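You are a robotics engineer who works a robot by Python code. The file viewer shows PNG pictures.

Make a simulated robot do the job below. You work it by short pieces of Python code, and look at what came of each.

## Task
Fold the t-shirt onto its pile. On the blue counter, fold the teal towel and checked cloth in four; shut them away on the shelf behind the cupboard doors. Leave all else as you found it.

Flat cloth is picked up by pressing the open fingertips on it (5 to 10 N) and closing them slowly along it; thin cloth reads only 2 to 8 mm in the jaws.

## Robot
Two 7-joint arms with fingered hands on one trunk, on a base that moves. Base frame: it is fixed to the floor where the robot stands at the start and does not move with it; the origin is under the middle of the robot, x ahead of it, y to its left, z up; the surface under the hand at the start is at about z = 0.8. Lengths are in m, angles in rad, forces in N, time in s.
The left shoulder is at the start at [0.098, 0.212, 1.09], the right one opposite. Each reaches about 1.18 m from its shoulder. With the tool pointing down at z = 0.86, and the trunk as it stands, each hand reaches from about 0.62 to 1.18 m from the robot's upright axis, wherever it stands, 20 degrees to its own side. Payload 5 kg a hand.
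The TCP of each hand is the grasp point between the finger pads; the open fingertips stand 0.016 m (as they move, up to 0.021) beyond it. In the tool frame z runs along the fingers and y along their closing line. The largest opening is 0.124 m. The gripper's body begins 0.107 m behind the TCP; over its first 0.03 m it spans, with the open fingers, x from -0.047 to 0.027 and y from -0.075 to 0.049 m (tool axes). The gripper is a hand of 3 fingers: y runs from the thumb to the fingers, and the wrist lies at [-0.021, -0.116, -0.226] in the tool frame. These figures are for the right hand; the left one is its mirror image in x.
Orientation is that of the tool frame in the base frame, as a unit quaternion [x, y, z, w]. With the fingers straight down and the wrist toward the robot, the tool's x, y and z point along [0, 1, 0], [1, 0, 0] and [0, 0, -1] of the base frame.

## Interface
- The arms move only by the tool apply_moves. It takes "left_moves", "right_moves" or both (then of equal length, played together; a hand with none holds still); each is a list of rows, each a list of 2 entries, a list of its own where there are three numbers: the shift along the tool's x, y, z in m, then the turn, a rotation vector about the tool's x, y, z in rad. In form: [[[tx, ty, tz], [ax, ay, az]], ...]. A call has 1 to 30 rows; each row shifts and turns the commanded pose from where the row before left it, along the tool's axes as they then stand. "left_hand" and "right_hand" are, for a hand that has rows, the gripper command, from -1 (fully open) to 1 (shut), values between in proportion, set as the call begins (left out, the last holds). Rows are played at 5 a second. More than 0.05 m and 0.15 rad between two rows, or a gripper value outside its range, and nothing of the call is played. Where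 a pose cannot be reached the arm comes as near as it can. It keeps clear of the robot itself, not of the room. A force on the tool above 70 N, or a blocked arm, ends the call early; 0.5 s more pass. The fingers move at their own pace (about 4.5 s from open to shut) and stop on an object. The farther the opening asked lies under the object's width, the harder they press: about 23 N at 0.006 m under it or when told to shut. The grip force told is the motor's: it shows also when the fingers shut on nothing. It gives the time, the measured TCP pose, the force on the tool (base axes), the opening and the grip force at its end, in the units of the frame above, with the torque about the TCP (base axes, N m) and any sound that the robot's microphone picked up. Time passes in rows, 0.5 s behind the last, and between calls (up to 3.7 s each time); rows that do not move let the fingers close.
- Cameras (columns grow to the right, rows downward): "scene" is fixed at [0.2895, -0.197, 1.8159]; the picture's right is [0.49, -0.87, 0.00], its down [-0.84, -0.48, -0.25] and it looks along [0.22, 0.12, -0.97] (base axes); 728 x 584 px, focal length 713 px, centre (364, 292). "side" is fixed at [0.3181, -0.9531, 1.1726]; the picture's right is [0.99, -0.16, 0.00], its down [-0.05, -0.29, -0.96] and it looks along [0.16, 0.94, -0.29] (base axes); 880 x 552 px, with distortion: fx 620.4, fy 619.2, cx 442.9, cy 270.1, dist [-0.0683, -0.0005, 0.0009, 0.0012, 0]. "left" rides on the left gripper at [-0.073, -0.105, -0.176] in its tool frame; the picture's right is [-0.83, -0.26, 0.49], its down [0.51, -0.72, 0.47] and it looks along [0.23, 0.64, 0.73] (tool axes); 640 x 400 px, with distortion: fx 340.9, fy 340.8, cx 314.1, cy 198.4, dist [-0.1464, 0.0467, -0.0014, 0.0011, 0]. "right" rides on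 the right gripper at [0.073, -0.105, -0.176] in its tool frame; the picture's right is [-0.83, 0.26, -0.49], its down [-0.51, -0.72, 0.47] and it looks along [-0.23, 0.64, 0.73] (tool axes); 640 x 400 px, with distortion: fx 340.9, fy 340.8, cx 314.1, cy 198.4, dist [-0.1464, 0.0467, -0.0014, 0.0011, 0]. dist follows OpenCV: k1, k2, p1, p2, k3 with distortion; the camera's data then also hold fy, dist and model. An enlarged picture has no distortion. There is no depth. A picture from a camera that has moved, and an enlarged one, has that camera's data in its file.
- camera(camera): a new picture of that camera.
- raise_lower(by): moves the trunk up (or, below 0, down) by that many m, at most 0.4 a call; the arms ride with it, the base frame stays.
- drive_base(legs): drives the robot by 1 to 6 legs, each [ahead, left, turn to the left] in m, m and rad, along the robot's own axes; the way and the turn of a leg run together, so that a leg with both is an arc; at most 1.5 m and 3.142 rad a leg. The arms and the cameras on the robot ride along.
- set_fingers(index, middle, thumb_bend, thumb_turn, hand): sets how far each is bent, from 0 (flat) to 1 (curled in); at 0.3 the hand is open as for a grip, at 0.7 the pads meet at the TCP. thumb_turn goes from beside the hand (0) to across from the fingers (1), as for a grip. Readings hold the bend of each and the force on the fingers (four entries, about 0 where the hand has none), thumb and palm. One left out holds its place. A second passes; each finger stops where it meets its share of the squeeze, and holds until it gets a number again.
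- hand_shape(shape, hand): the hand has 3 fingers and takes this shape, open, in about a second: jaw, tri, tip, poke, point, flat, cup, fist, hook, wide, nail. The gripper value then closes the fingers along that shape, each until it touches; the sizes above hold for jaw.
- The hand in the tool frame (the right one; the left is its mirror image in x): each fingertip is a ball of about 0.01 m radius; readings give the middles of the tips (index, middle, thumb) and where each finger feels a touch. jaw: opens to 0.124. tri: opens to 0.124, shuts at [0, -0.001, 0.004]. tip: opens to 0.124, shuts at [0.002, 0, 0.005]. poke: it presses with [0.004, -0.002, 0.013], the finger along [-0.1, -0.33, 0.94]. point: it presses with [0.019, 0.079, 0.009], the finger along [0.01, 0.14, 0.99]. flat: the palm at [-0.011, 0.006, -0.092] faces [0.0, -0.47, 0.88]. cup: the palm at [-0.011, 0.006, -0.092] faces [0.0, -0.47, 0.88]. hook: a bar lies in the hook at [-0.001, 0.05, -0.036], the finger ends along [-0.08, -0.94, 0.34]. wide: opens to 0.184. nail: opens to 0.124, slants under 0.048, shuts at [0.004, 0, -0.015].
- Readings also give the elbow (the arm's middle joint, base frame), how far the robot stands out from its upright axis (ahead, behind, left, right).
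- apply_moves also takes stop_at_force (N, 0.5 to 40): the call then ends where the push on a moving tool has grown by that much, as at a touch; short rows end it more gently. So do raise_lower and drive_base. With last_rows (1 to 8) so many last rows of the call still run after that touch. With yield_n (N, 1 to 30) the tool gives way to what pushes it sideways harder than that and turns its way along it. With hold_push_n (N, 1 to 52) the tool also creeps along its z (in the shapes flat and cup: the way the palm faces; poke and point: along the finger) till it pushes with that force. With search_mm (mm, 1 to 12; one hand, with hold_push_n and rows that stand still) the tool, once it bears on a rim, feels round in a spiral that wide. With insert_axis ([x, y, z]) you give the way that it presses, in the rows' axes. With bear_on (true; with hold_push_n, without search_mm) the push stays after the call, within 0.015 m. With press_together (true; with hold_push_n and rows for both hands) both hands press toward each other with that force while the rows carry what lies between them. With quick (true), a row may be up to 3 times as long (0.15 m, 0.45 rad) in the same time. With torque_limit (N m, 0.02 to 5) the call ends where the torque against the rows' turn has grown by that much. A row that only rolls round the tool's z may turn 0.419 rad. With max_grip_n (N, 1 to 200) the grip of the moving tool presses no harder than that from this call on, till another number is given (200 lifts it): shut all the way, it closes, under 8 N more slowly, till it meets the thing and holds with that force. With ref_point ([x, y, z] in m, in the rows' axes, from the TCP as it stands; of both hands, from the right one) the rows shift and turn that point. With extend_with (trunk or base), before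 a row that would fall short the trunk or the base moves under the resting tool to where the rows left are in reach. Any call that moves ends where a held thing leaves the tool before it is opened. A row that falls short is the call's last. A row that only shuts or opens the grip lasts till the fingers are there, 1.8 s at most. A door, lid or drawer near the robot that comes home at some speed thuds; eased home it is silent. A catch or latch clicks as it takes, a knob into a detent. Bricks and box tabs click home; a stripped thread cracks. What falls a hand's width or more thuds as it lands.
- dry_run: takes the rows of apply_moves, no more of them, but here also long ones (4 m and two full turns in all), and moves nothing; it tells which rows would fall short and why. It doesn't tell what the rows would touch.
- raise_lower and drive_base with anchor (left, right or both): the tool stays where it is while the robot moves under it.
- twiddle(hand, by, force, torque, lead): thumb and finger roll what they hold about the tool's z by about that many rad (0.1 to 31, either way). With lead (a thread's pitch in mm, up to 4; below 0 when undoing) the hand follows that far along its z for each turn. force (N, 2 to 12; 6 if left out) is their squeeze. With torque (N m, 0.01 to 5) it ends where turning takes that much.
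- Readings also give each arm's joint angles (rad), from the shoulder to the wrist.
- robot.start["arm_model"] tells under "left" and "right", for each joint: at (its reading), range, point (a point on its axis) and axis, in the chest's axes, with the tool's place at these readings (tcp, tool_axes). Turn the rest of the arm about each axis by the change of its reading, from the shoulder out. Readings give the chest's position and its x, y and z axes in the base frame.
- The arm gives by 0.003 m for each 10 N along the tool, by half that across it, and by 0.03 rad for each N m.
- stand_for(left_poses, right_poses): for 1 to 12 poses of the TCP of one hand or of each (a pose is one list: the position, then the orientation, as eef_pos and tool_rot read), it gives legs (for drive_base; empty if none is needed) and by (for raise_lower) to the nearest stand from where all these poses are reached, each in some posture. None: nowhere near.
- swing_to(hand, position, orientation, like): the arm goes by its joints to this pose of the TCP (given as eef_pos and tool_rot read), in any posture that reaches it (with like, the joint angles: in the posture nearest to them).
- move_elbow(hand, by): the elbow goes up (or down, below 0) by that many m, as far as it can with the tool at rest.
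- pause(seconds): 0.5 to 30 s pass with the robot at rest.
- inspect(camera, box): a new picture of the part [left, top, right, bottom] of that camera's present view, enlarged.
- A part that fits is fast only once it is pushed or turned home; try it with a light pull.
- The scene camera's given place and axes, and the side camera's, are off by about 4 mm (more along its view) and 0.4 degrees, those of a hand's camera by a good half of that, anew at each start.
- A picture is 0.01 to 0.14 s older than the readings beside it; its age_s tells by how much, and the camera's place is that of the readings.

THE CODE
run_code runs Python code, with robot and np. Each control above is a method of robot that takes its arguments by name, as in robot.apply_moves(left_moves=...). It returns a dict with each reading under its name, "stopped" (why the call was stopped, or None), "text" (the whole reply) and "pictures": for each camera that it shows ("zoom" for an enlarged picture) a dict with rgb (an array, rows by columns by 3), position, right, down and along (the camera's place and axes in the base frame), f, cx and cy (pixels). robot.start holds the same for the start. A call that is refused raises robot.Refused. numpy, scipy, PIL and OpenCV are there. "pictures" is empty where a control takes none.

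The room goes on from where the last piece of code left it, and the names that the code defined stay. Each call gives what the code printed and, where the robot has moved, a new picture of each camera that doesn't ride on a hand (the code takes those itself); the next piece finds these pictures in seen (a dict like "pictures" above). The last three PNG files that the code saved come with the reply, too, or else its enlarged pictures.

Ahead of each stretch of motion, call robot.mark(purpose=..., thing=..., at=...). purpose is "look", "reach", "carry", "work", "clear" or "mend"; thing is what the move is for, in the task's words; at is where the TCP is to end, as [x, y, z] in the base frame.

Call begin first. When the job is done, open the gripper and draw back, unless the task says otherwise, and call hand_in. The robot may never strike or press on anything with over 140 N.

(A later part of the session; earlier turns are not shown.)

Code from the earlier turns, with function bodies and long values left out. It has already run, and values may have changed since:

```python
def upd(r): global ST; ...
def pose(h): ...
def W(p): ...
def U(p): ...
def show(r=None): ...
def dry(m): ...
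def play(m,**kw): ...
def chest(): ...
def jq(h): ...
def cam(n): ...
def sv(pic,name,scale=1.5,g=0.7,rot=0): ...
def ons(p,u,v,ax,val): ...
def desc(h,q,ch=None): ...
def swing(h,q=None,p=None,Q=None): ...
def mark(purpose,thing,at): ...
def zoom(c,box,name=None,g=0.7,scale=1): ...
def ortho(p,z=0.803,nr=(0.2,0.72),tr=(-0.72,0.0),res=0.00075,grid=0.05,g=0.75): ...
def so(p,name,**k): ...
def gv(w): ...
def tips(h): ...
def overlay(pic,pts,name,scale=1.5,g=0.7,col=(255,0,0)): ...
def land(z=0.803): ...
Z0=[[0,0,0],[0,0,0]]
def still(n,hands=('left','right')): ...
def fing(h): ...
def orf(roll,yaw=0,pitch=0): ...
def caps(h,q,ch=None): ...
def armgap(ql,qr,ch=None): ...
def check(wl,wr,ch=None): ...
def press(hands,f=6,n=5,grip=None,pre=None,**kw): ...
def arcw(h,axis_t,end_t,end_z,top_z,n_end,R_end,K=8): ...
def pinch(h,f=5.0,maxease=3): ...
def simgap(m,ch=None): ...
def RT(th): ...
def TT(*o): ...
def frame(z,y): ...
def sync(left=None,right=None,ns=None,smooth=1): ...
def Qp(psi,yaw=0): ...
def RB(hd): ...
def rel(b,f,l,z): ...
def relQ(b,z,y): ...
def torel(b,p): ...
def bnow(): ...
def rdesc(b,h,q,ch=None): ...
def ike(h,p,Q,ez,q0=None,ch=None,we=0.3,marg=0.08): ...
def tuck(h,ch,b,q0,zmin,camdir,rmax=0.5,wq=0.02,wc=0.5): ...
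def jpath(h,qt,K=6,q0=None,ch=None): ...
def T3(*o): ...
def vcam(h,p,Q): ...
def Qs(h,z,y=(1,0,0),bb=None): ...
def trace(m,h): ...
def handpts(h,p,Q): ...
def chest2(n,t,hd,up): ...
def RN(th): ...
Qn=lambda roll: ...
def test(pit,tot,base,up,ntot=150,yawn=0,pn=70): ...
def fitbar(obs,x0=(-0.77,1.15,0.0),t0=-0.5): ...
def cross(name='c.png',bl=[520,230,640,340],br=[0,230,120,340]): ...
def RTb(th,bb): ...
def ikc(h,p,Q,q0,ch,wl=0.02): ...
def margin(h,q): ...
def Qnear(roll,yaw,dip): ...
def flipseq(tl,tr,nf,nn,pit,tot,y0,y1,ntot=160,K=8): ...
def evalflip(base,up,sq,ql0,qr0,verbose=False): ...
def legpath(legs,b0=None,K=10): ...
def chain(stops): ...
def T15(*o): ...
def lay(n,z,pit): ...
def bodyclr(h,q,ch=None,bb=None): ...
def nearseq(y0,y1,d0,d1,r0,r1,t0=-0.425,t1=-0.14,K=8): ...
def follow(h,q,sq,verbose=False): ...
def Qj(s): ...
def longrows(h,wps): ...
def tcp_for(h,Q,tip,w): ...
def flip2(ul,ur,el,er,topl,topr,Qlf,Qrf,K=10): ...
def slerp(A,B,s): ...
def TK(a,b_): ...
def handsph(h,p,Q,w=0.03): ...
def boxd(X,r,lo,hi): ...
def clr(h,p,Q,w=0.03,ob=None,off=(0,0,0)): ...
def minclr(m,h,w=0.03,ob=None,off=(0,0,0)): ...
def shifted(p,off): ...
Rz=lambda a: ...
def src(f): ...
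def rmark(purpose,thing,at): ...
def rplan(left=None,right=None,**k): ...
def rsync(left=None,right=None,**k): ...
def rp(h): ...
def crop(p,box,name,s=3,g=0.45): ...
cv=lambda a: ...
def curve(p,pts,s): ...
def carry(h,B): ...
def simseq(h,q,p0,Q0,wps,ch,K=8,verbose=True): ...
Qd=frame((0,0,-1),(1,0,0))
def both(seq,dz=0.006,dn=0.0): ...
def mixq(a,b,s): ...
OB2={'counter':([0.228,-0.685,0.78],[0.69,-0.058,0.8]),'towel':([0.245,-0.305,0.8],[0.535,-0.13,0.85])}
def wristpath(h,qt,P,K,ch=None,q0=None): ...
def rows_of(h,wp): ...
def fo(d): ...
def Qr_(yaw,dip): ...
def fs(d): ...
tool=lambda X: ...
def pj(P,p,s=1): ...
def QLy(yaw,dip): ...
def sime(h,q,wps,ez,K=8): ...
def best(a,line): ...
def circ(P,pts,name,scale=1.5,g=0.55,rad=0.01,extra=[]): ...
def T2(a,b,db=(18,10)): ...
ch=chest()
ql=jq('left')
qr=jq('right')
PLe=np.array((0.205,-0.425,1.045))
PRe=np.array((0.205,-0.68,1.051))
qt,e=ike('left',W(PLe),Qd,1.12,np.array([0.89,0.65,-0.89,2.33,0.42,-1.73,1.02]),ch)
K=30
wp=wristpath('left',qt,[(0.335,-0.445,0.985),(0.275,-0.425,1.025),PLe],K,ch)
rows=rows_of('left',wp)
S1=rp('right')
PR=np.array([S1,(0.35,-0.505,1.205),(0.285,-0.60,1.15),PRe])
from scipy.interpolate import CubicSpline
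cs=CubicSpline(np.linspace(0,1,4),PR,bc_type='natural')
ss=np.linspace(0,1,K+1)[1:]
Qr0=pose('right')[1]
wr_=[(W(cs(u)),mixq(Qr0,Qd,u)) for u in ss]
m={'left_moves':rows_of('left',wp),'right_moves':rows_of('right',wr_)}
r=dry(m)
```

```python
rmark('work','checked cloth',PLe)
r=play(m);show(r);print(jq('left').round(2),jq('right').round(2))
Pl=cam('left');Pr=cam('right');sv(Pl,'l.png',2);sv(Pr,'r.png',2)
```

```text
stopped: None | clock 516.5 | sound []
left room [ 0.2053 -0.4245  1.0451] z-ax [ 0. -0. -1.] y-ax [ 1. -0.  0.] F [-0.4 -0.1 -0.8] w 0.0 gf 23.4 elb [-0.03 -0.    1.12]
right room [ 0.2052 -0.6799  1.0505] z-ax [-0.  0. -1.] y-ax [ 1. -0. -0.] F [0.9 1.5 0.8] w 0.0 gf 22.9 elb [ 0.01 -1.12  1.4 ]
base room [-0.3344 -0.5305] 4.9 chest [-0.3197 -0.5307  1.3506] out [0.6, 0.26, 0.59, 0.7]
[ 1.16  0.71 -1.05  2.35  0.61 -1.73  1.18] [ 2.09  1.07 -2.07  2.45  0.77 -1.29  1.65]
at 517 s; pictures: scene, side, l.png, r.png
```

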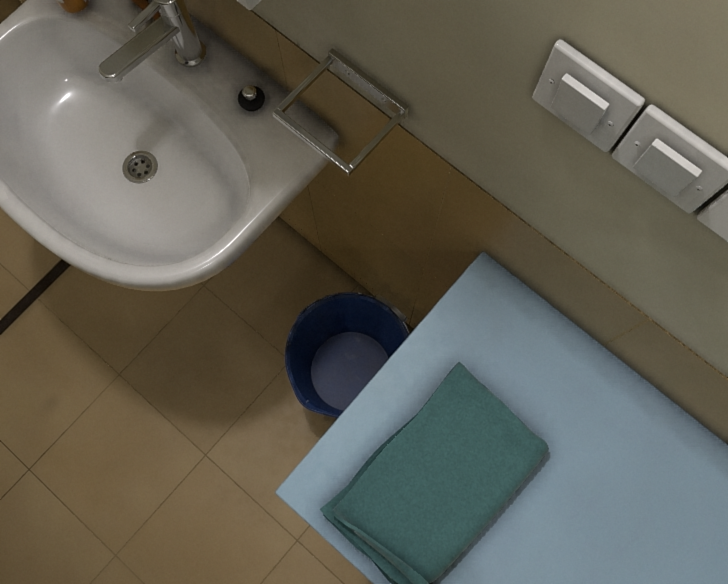

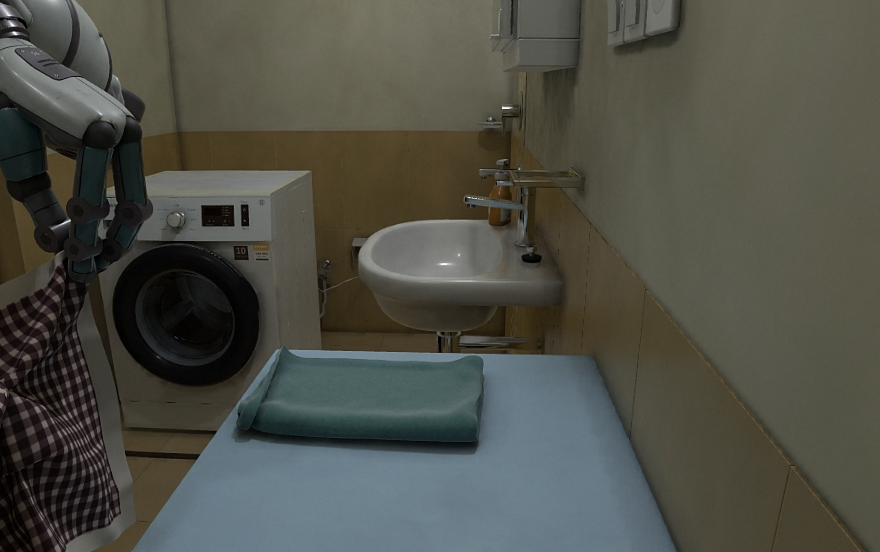

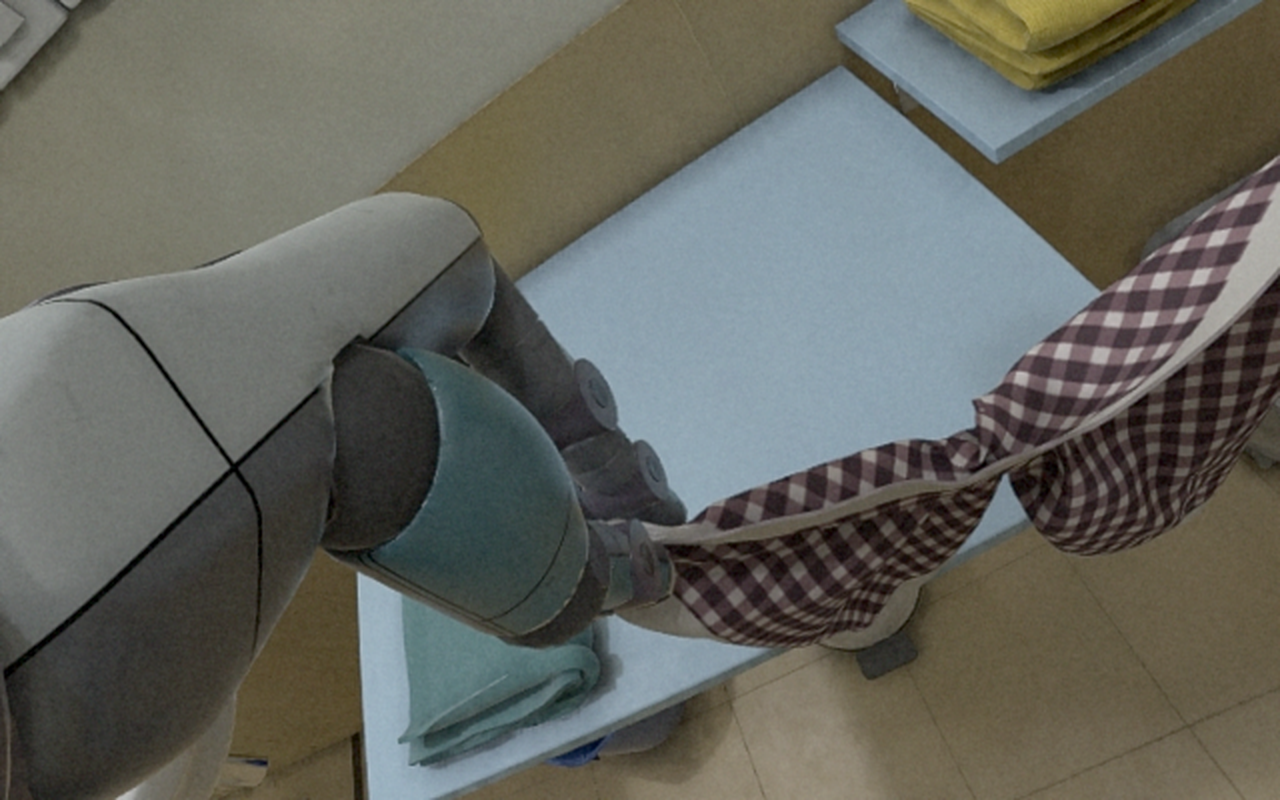

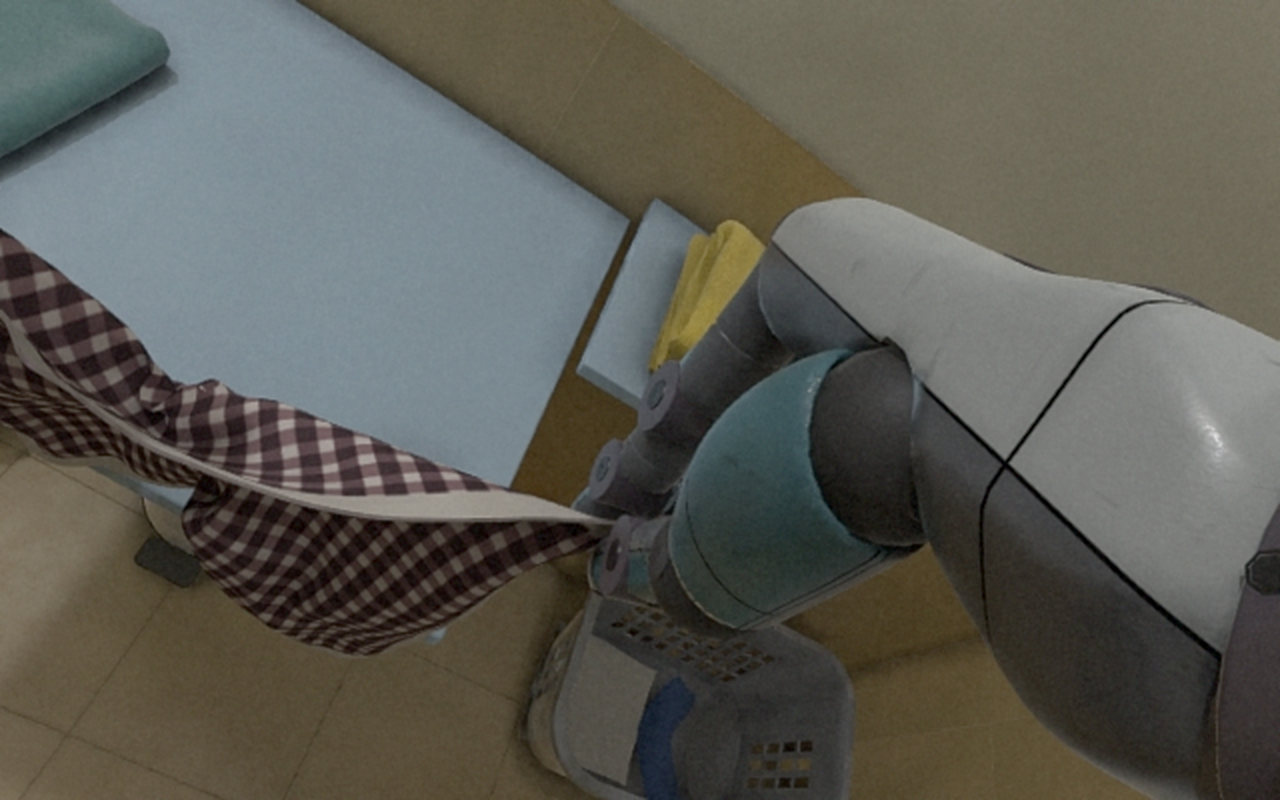

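```python
zl=zoom('left',[400,120,640,330],'zl.png',0.55,2)
zr=zoom('right',[0,130,260,340],'zr.png',0.55,2)
zd=zoom('side',[0,230,160,552],'zd.png',0.5,1.5)
```

```text
at 519 s; pictures: zl.png, zr.png, zd.png
```

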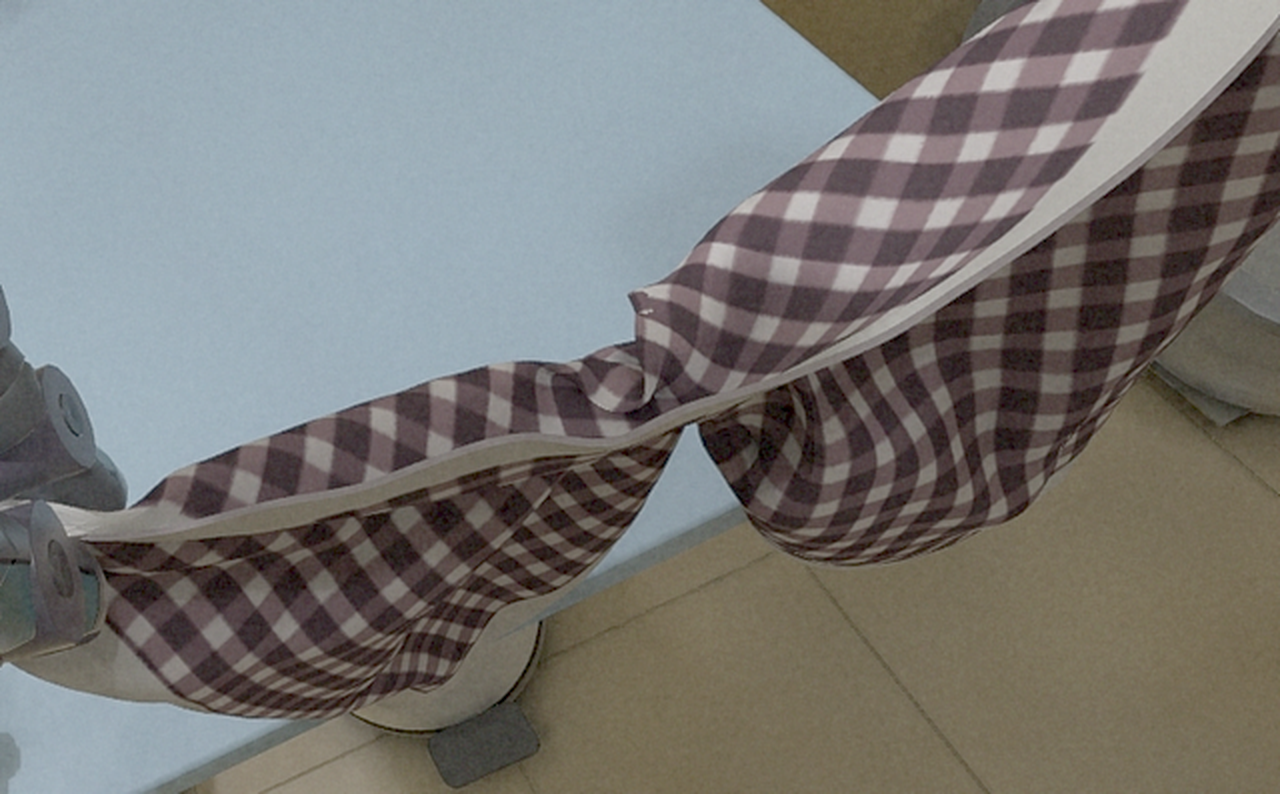

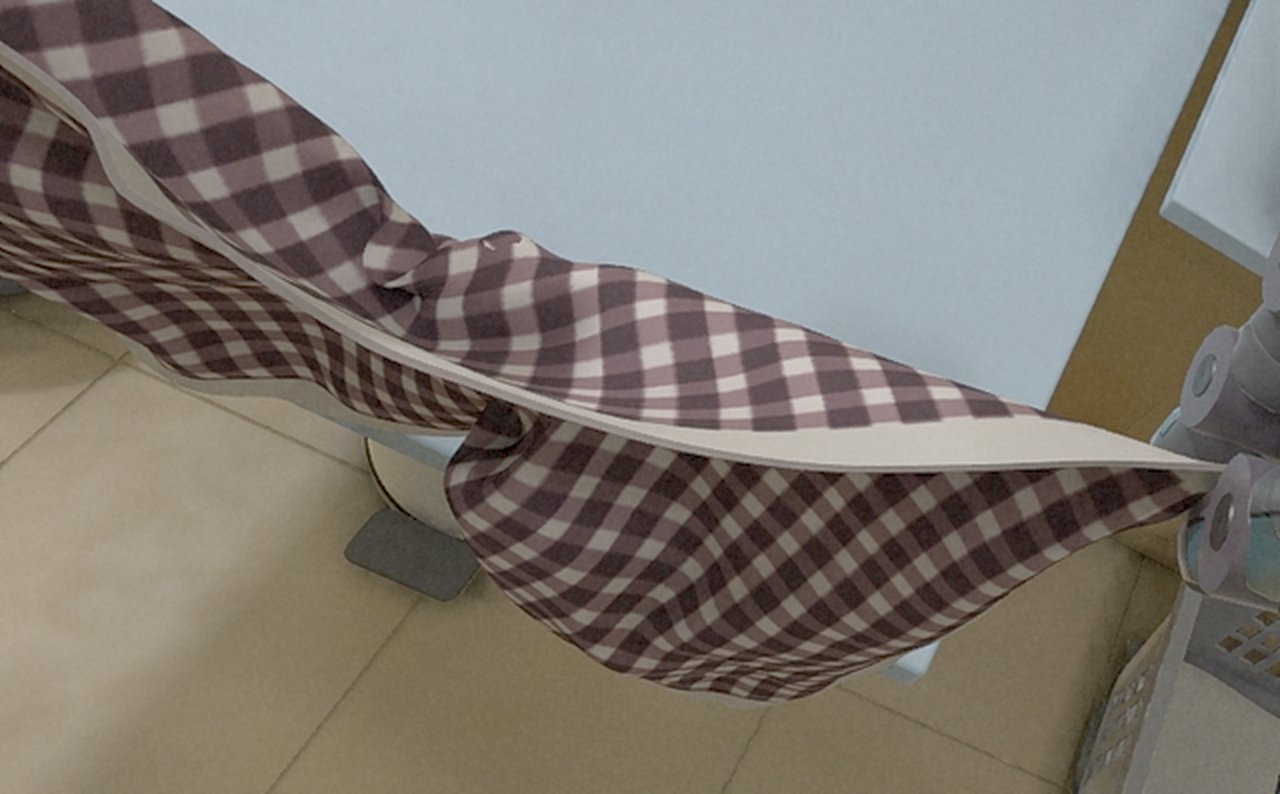

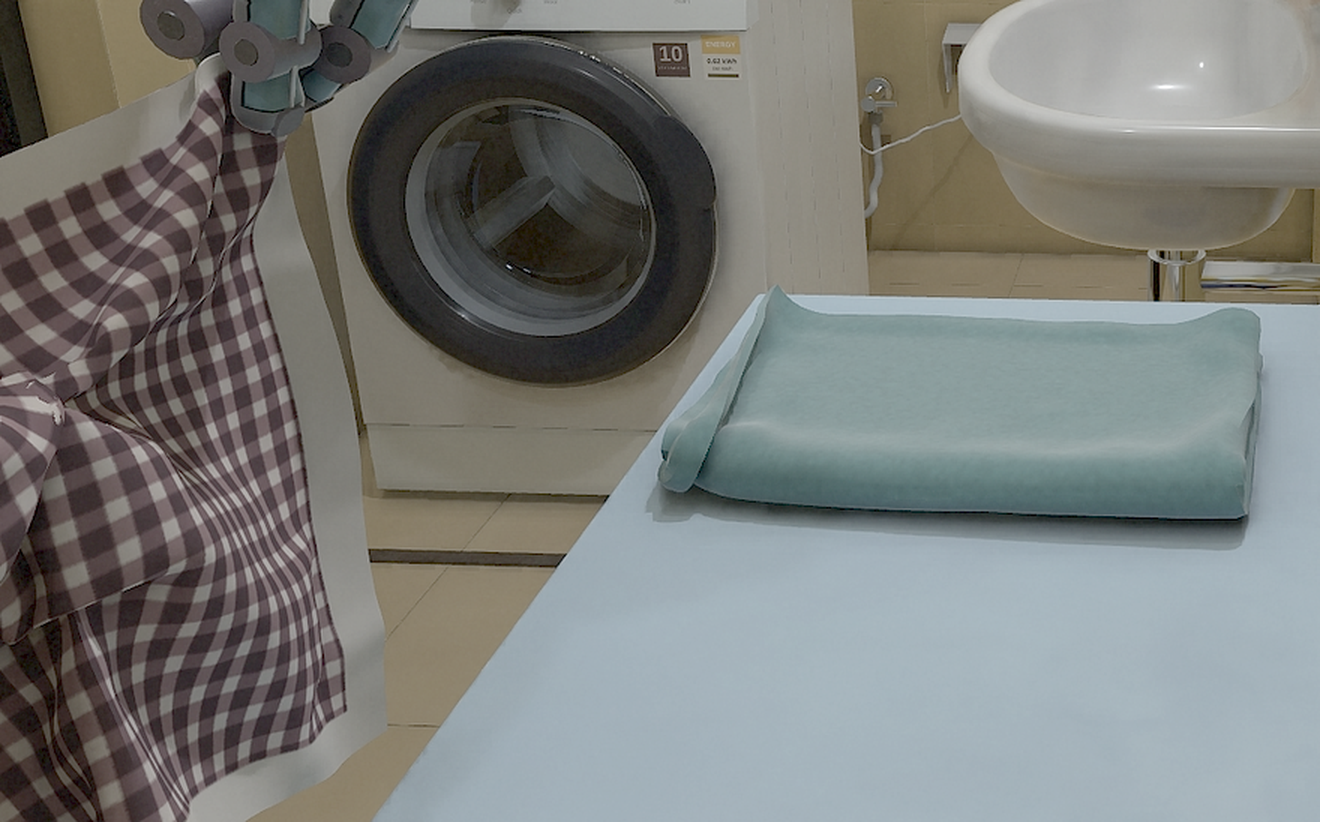

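```python
Pd=cam('side')
for q in ((385,730),(345,712),(330,778),(240,820),(190,800)):
    print(q,[ons(zd,q[0]/1.5,q[1]/1.5,0,n).round(3) for n in (0.20,0.215,0.23)])
print('apex',TT((zl,632/2,297/2),(zr,520/2,237/2)),TT((zl,632/2,297/2),(zd,62/1.5,410/1.5)))
print('knot',TT((zl,620/2,405/2),(zr,385/2,285/2)))
print('notch',TT((zl,692/2,425/2),(zr,485/2,405/2)))
print('right bulge',TT((zl,840/2,565/2),(zr,470/2,540/2)))
for q in ((210,560),(15,640),(100,600)):
    print(q,[ons(zd,q[0]/1.5,q[1]/1.5,0,n).round(3) for n in (0.20,0.215,0.23,0.245)])
zd3=zoom('side',[0,330,110,470],'zd3.png',0.5,1.5)
zl3=zoom('left',[450,180,550,250],'zl3.png',0.5,2)
zr3=zoom('right',[50,170,150,270],'zr3.png',0.5,2)
```

```text
(385, 730) [array([ 0.2  , -0.424,  0.793]), array([ 0.215, -0.446,  0.812]), array([ 0.23 , -0.469,  0.831])]
(345, 712) [array([ 0.2  , -0.444,  0.817]), array([ 0.215, -0.465,  0.834]), array([ 0.23 , -0.486,  0.852])]
(330, 778) [array([ 0.2  , -0.457,  0.801]), array([ 0.215, -0.478,  0.819]), array([ 0.23 , -0.499,  0.838])]
(240, 820) [array([ 0.2  , -0.501,  0.823]), array([ 0.215, -0.519,  0.84 ]), array([ 0.23 , -0.537,  0.858])]
(190, 800) [array([ 0.2  , -0.518,  0.846]), array([ 0.215, -0.535,  0.862]), array([ 0.23 , -0.553,  0.878])]
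apex (array([ 0.2053, -0.5409,  1.0079]), [0.0028, 0.0028]) (array([ 0.2158, -0.5455,  0.9908]), [0.0015, 0.0015])
knot (array([ 0.1889, -0.5283,  1.0029]), [0.0038, 0.0038])
notch (array([ 0.1937, -0.5438,  0.9604]), [0.0055, 0.0055])
right bulge (array([ 0.1694, -0.5541,  0.9331]), [0.0003, 0.0003])
(210, 560) [array([ 0.2  , -0.49 ,  0.909]), array([ 0.215, -0.509,  0.922]), array([ 0.23 , -0.528,  0.935]), array([ 0.245, -0.547,  0.949])]
(15, 640) [array([ 0.2  , -0.56 ,  0.933]), array([ 0.215, -0.575,  0.945]), array([ 0.23 , -0.591,  0.957]), array([ 0.245, -0.606,  0.969])]
(100, 600) [array([ 0.2  , -0.532,  0.925]), array([ 0.215, -0.549,  0.937]), array([ 0.23 , -0.566,  0.95 ]), array([ 0.245, -0.583,  0.962])]
at 519 s; pictures: zd3.png, zl3.png, zr3.png
```

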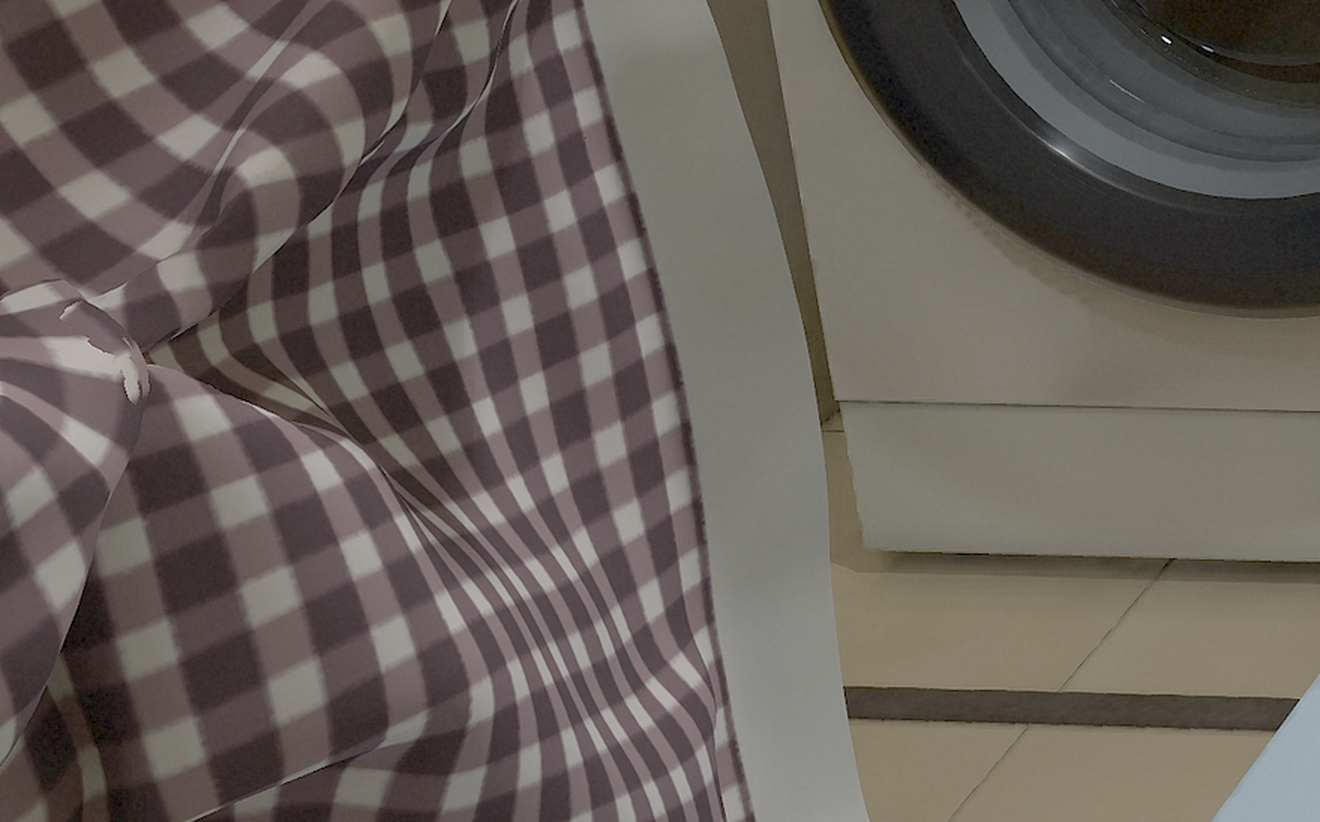

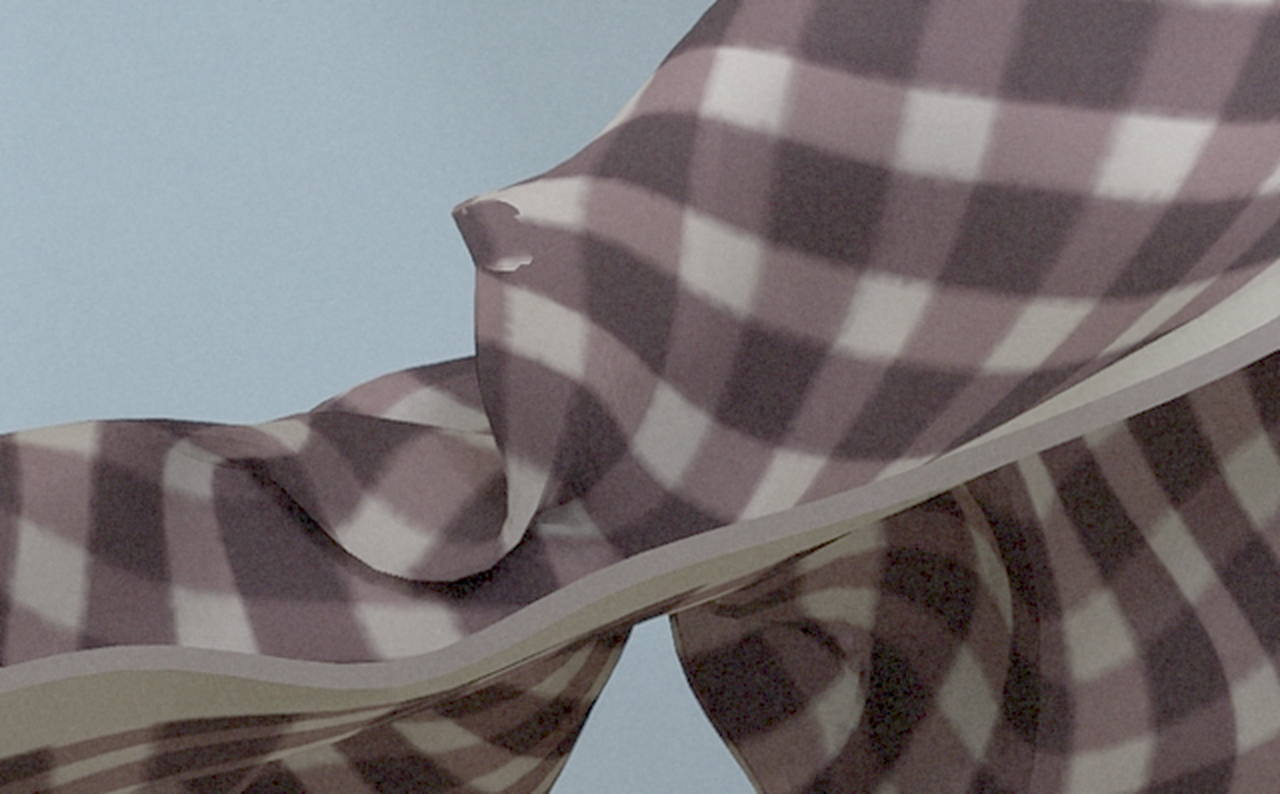

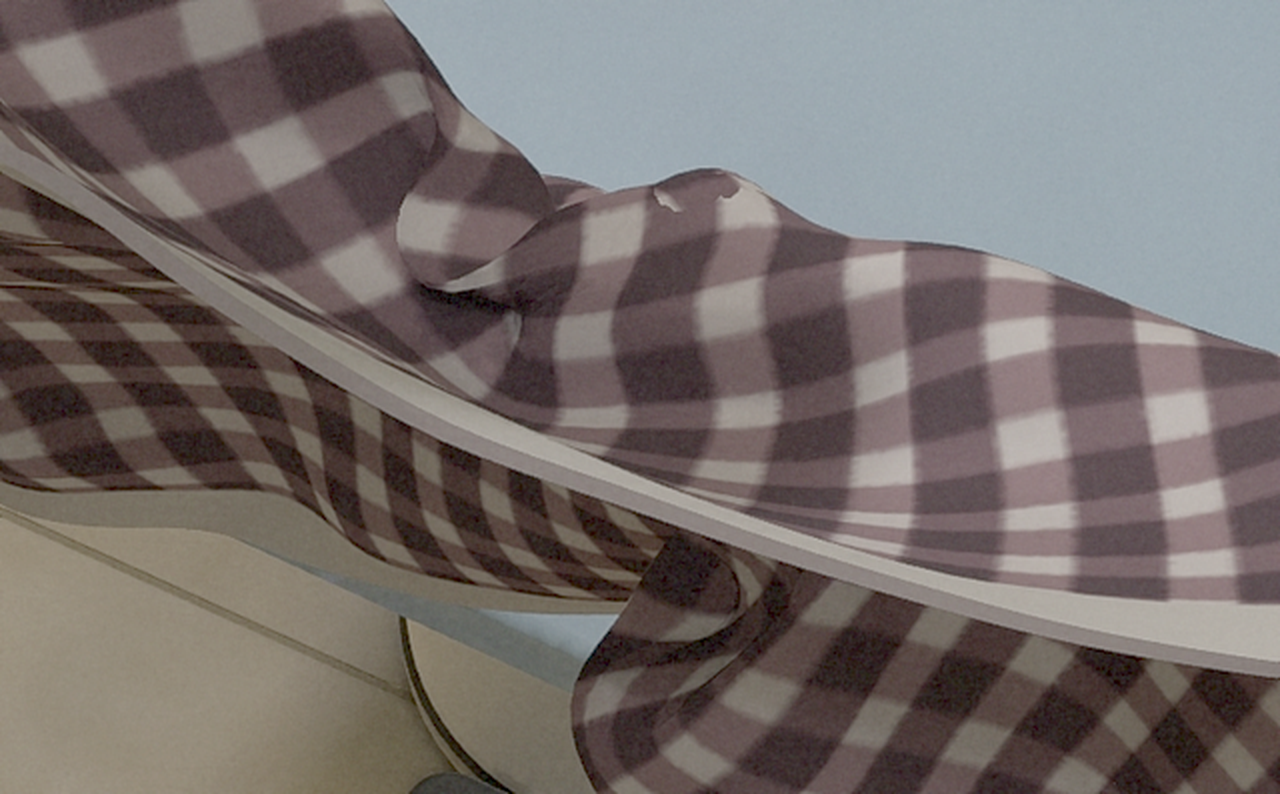

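```python
m=rplan(left=[((0.205,-0.413,1.045),Qd)],right=[((0.205,-0.692,1.051),Qd)],n=6)
rmark('work','checked cloth',(0.205,-0.413,1.045))
r=play(m,stop_at_force=10);show(r);print(np.linalg.norm(rp('left')-rp('right')))
Pl=cam('left');Pr=cam('right');sv(Pl,'l.png',2);sv(Pr,'r.png',2)
zd=zoom('side',[0,230,160,552],'zd.png',0.5,1.5)
```

```text
stopped: None | clock 520.2 | sound []
left room [ 0.2048 -0.4137  1.0444] z-ax [-0. -0. -1.] y-ax [ 1. -0. -0.] F [-0.1 -0.9 -0.8] w 0.0 gf 23.2 elb [-0.04  0.01  1.13]
right room [ 0.2054 -0.691   1.0509] z-ax [-0. -0. -1.] y-ax [ 1. -0. -0.] F [1. 2. 1.] w 0.0 gf 22.9 elb [-0.   -1.13  1.4 ]
base room [-0.3344 -0.5304] 4.9 chest [-0.32   -0.531   1.3509] out [0.6, 0.26, 0.6, 0.71]
0.2773647778648183
at 521 s; pictures: scene, side, l.png, r.png, zd.png
```

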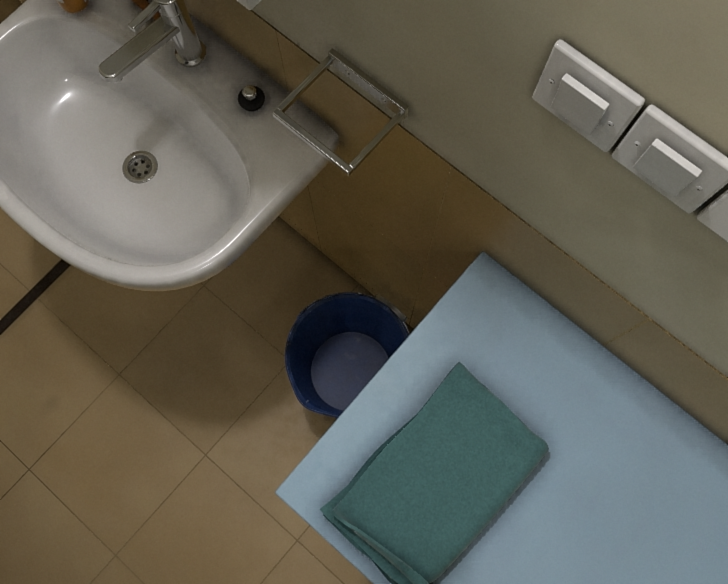

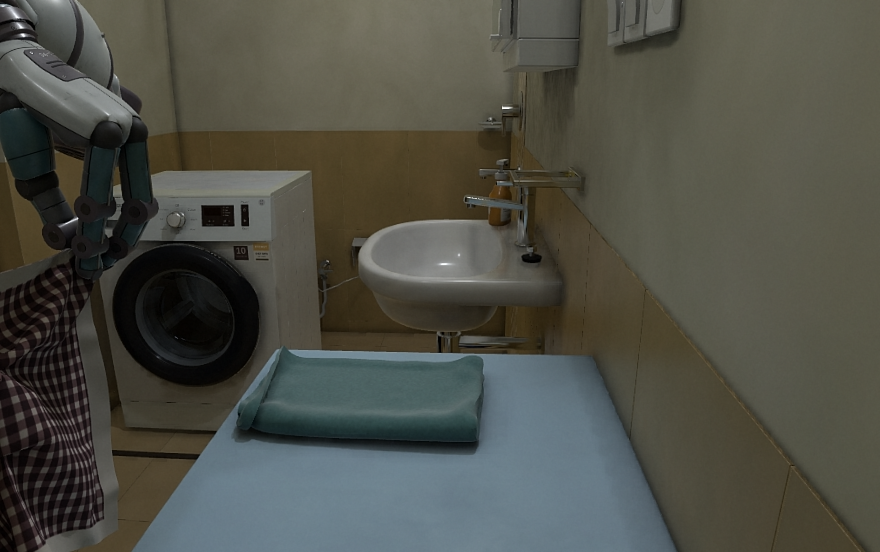

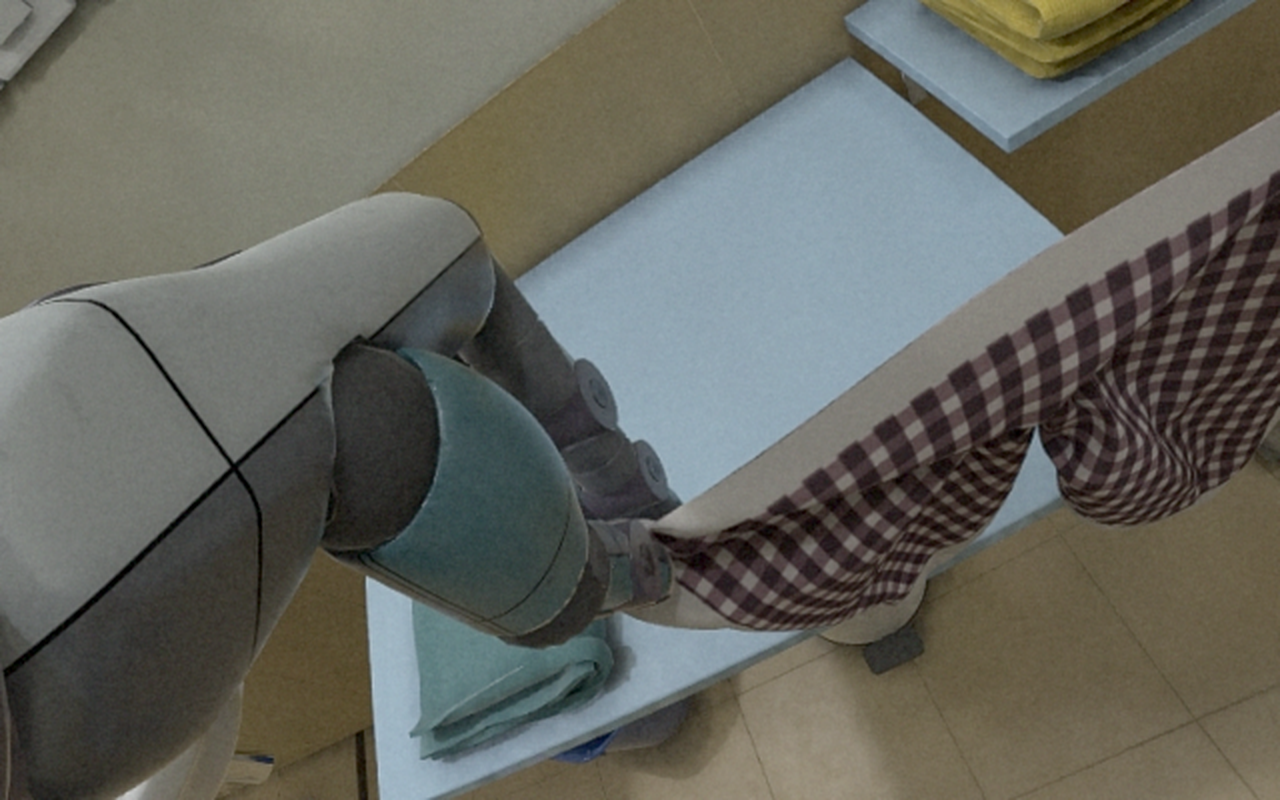

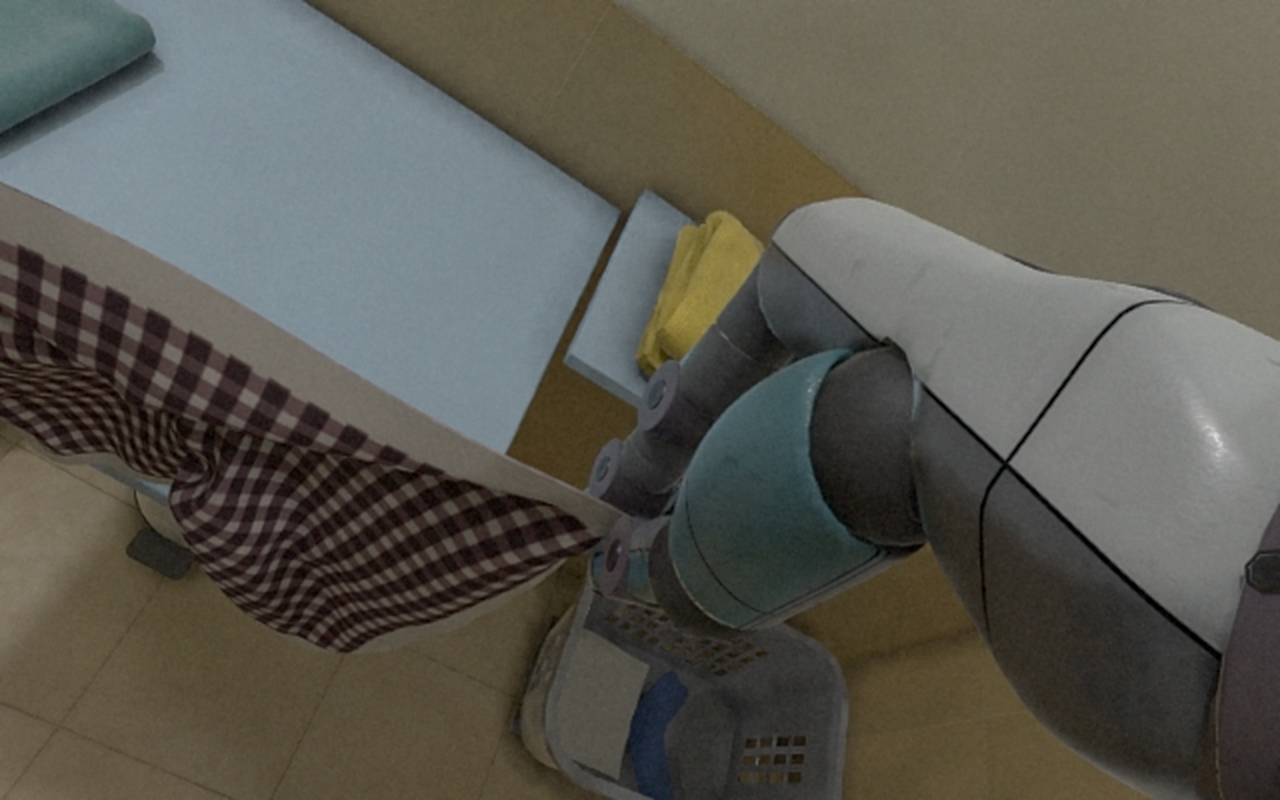

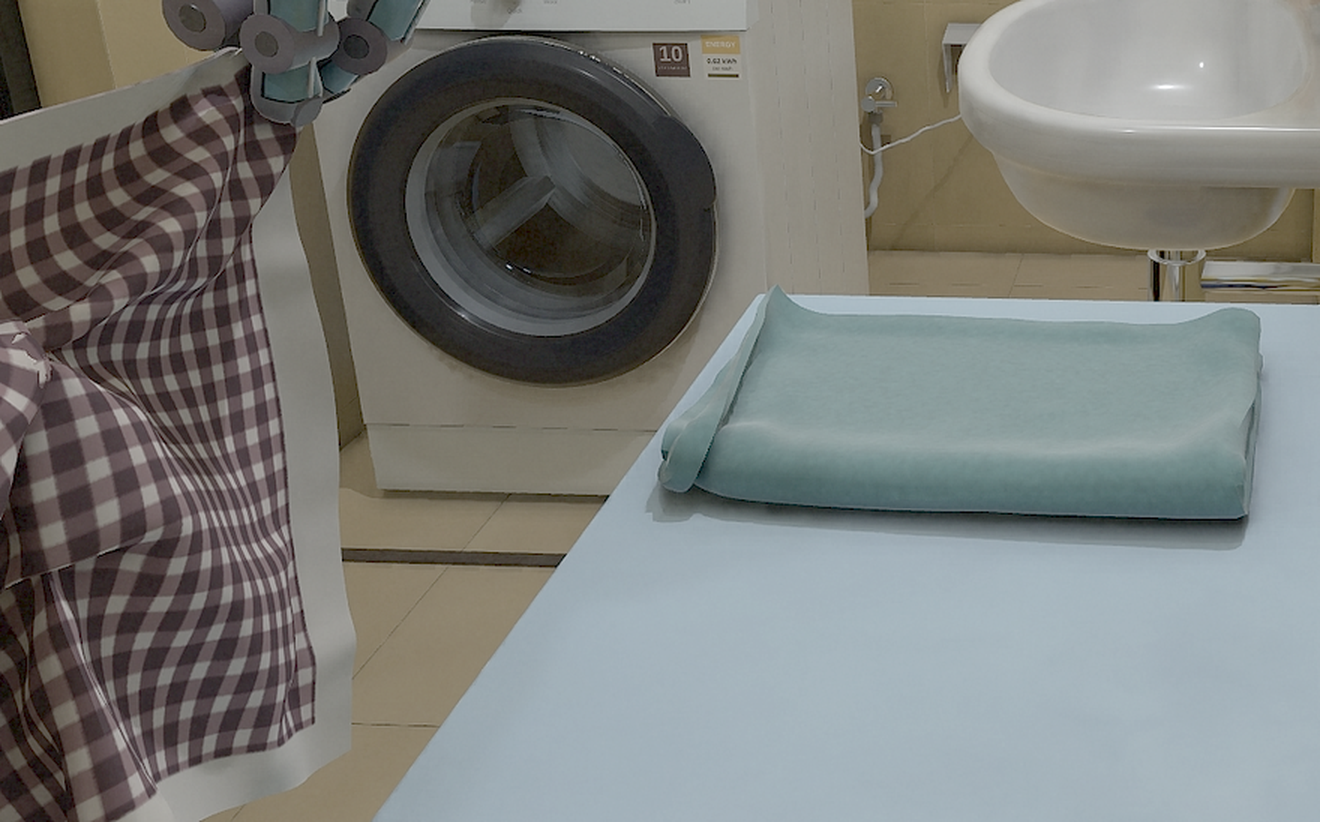

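```python
zl=zoom('left',[290,200,540,350],'zl.png',0.55,2)
zr=zoom('right',[40,200,310,350],'zr.png',0.55,2)
zr2=zoom('right',[0,170,120,260],'zr2.png',0.55,2)
```

```text
at 521 s; pictures: zl.png, zr.png, zr2.png
```

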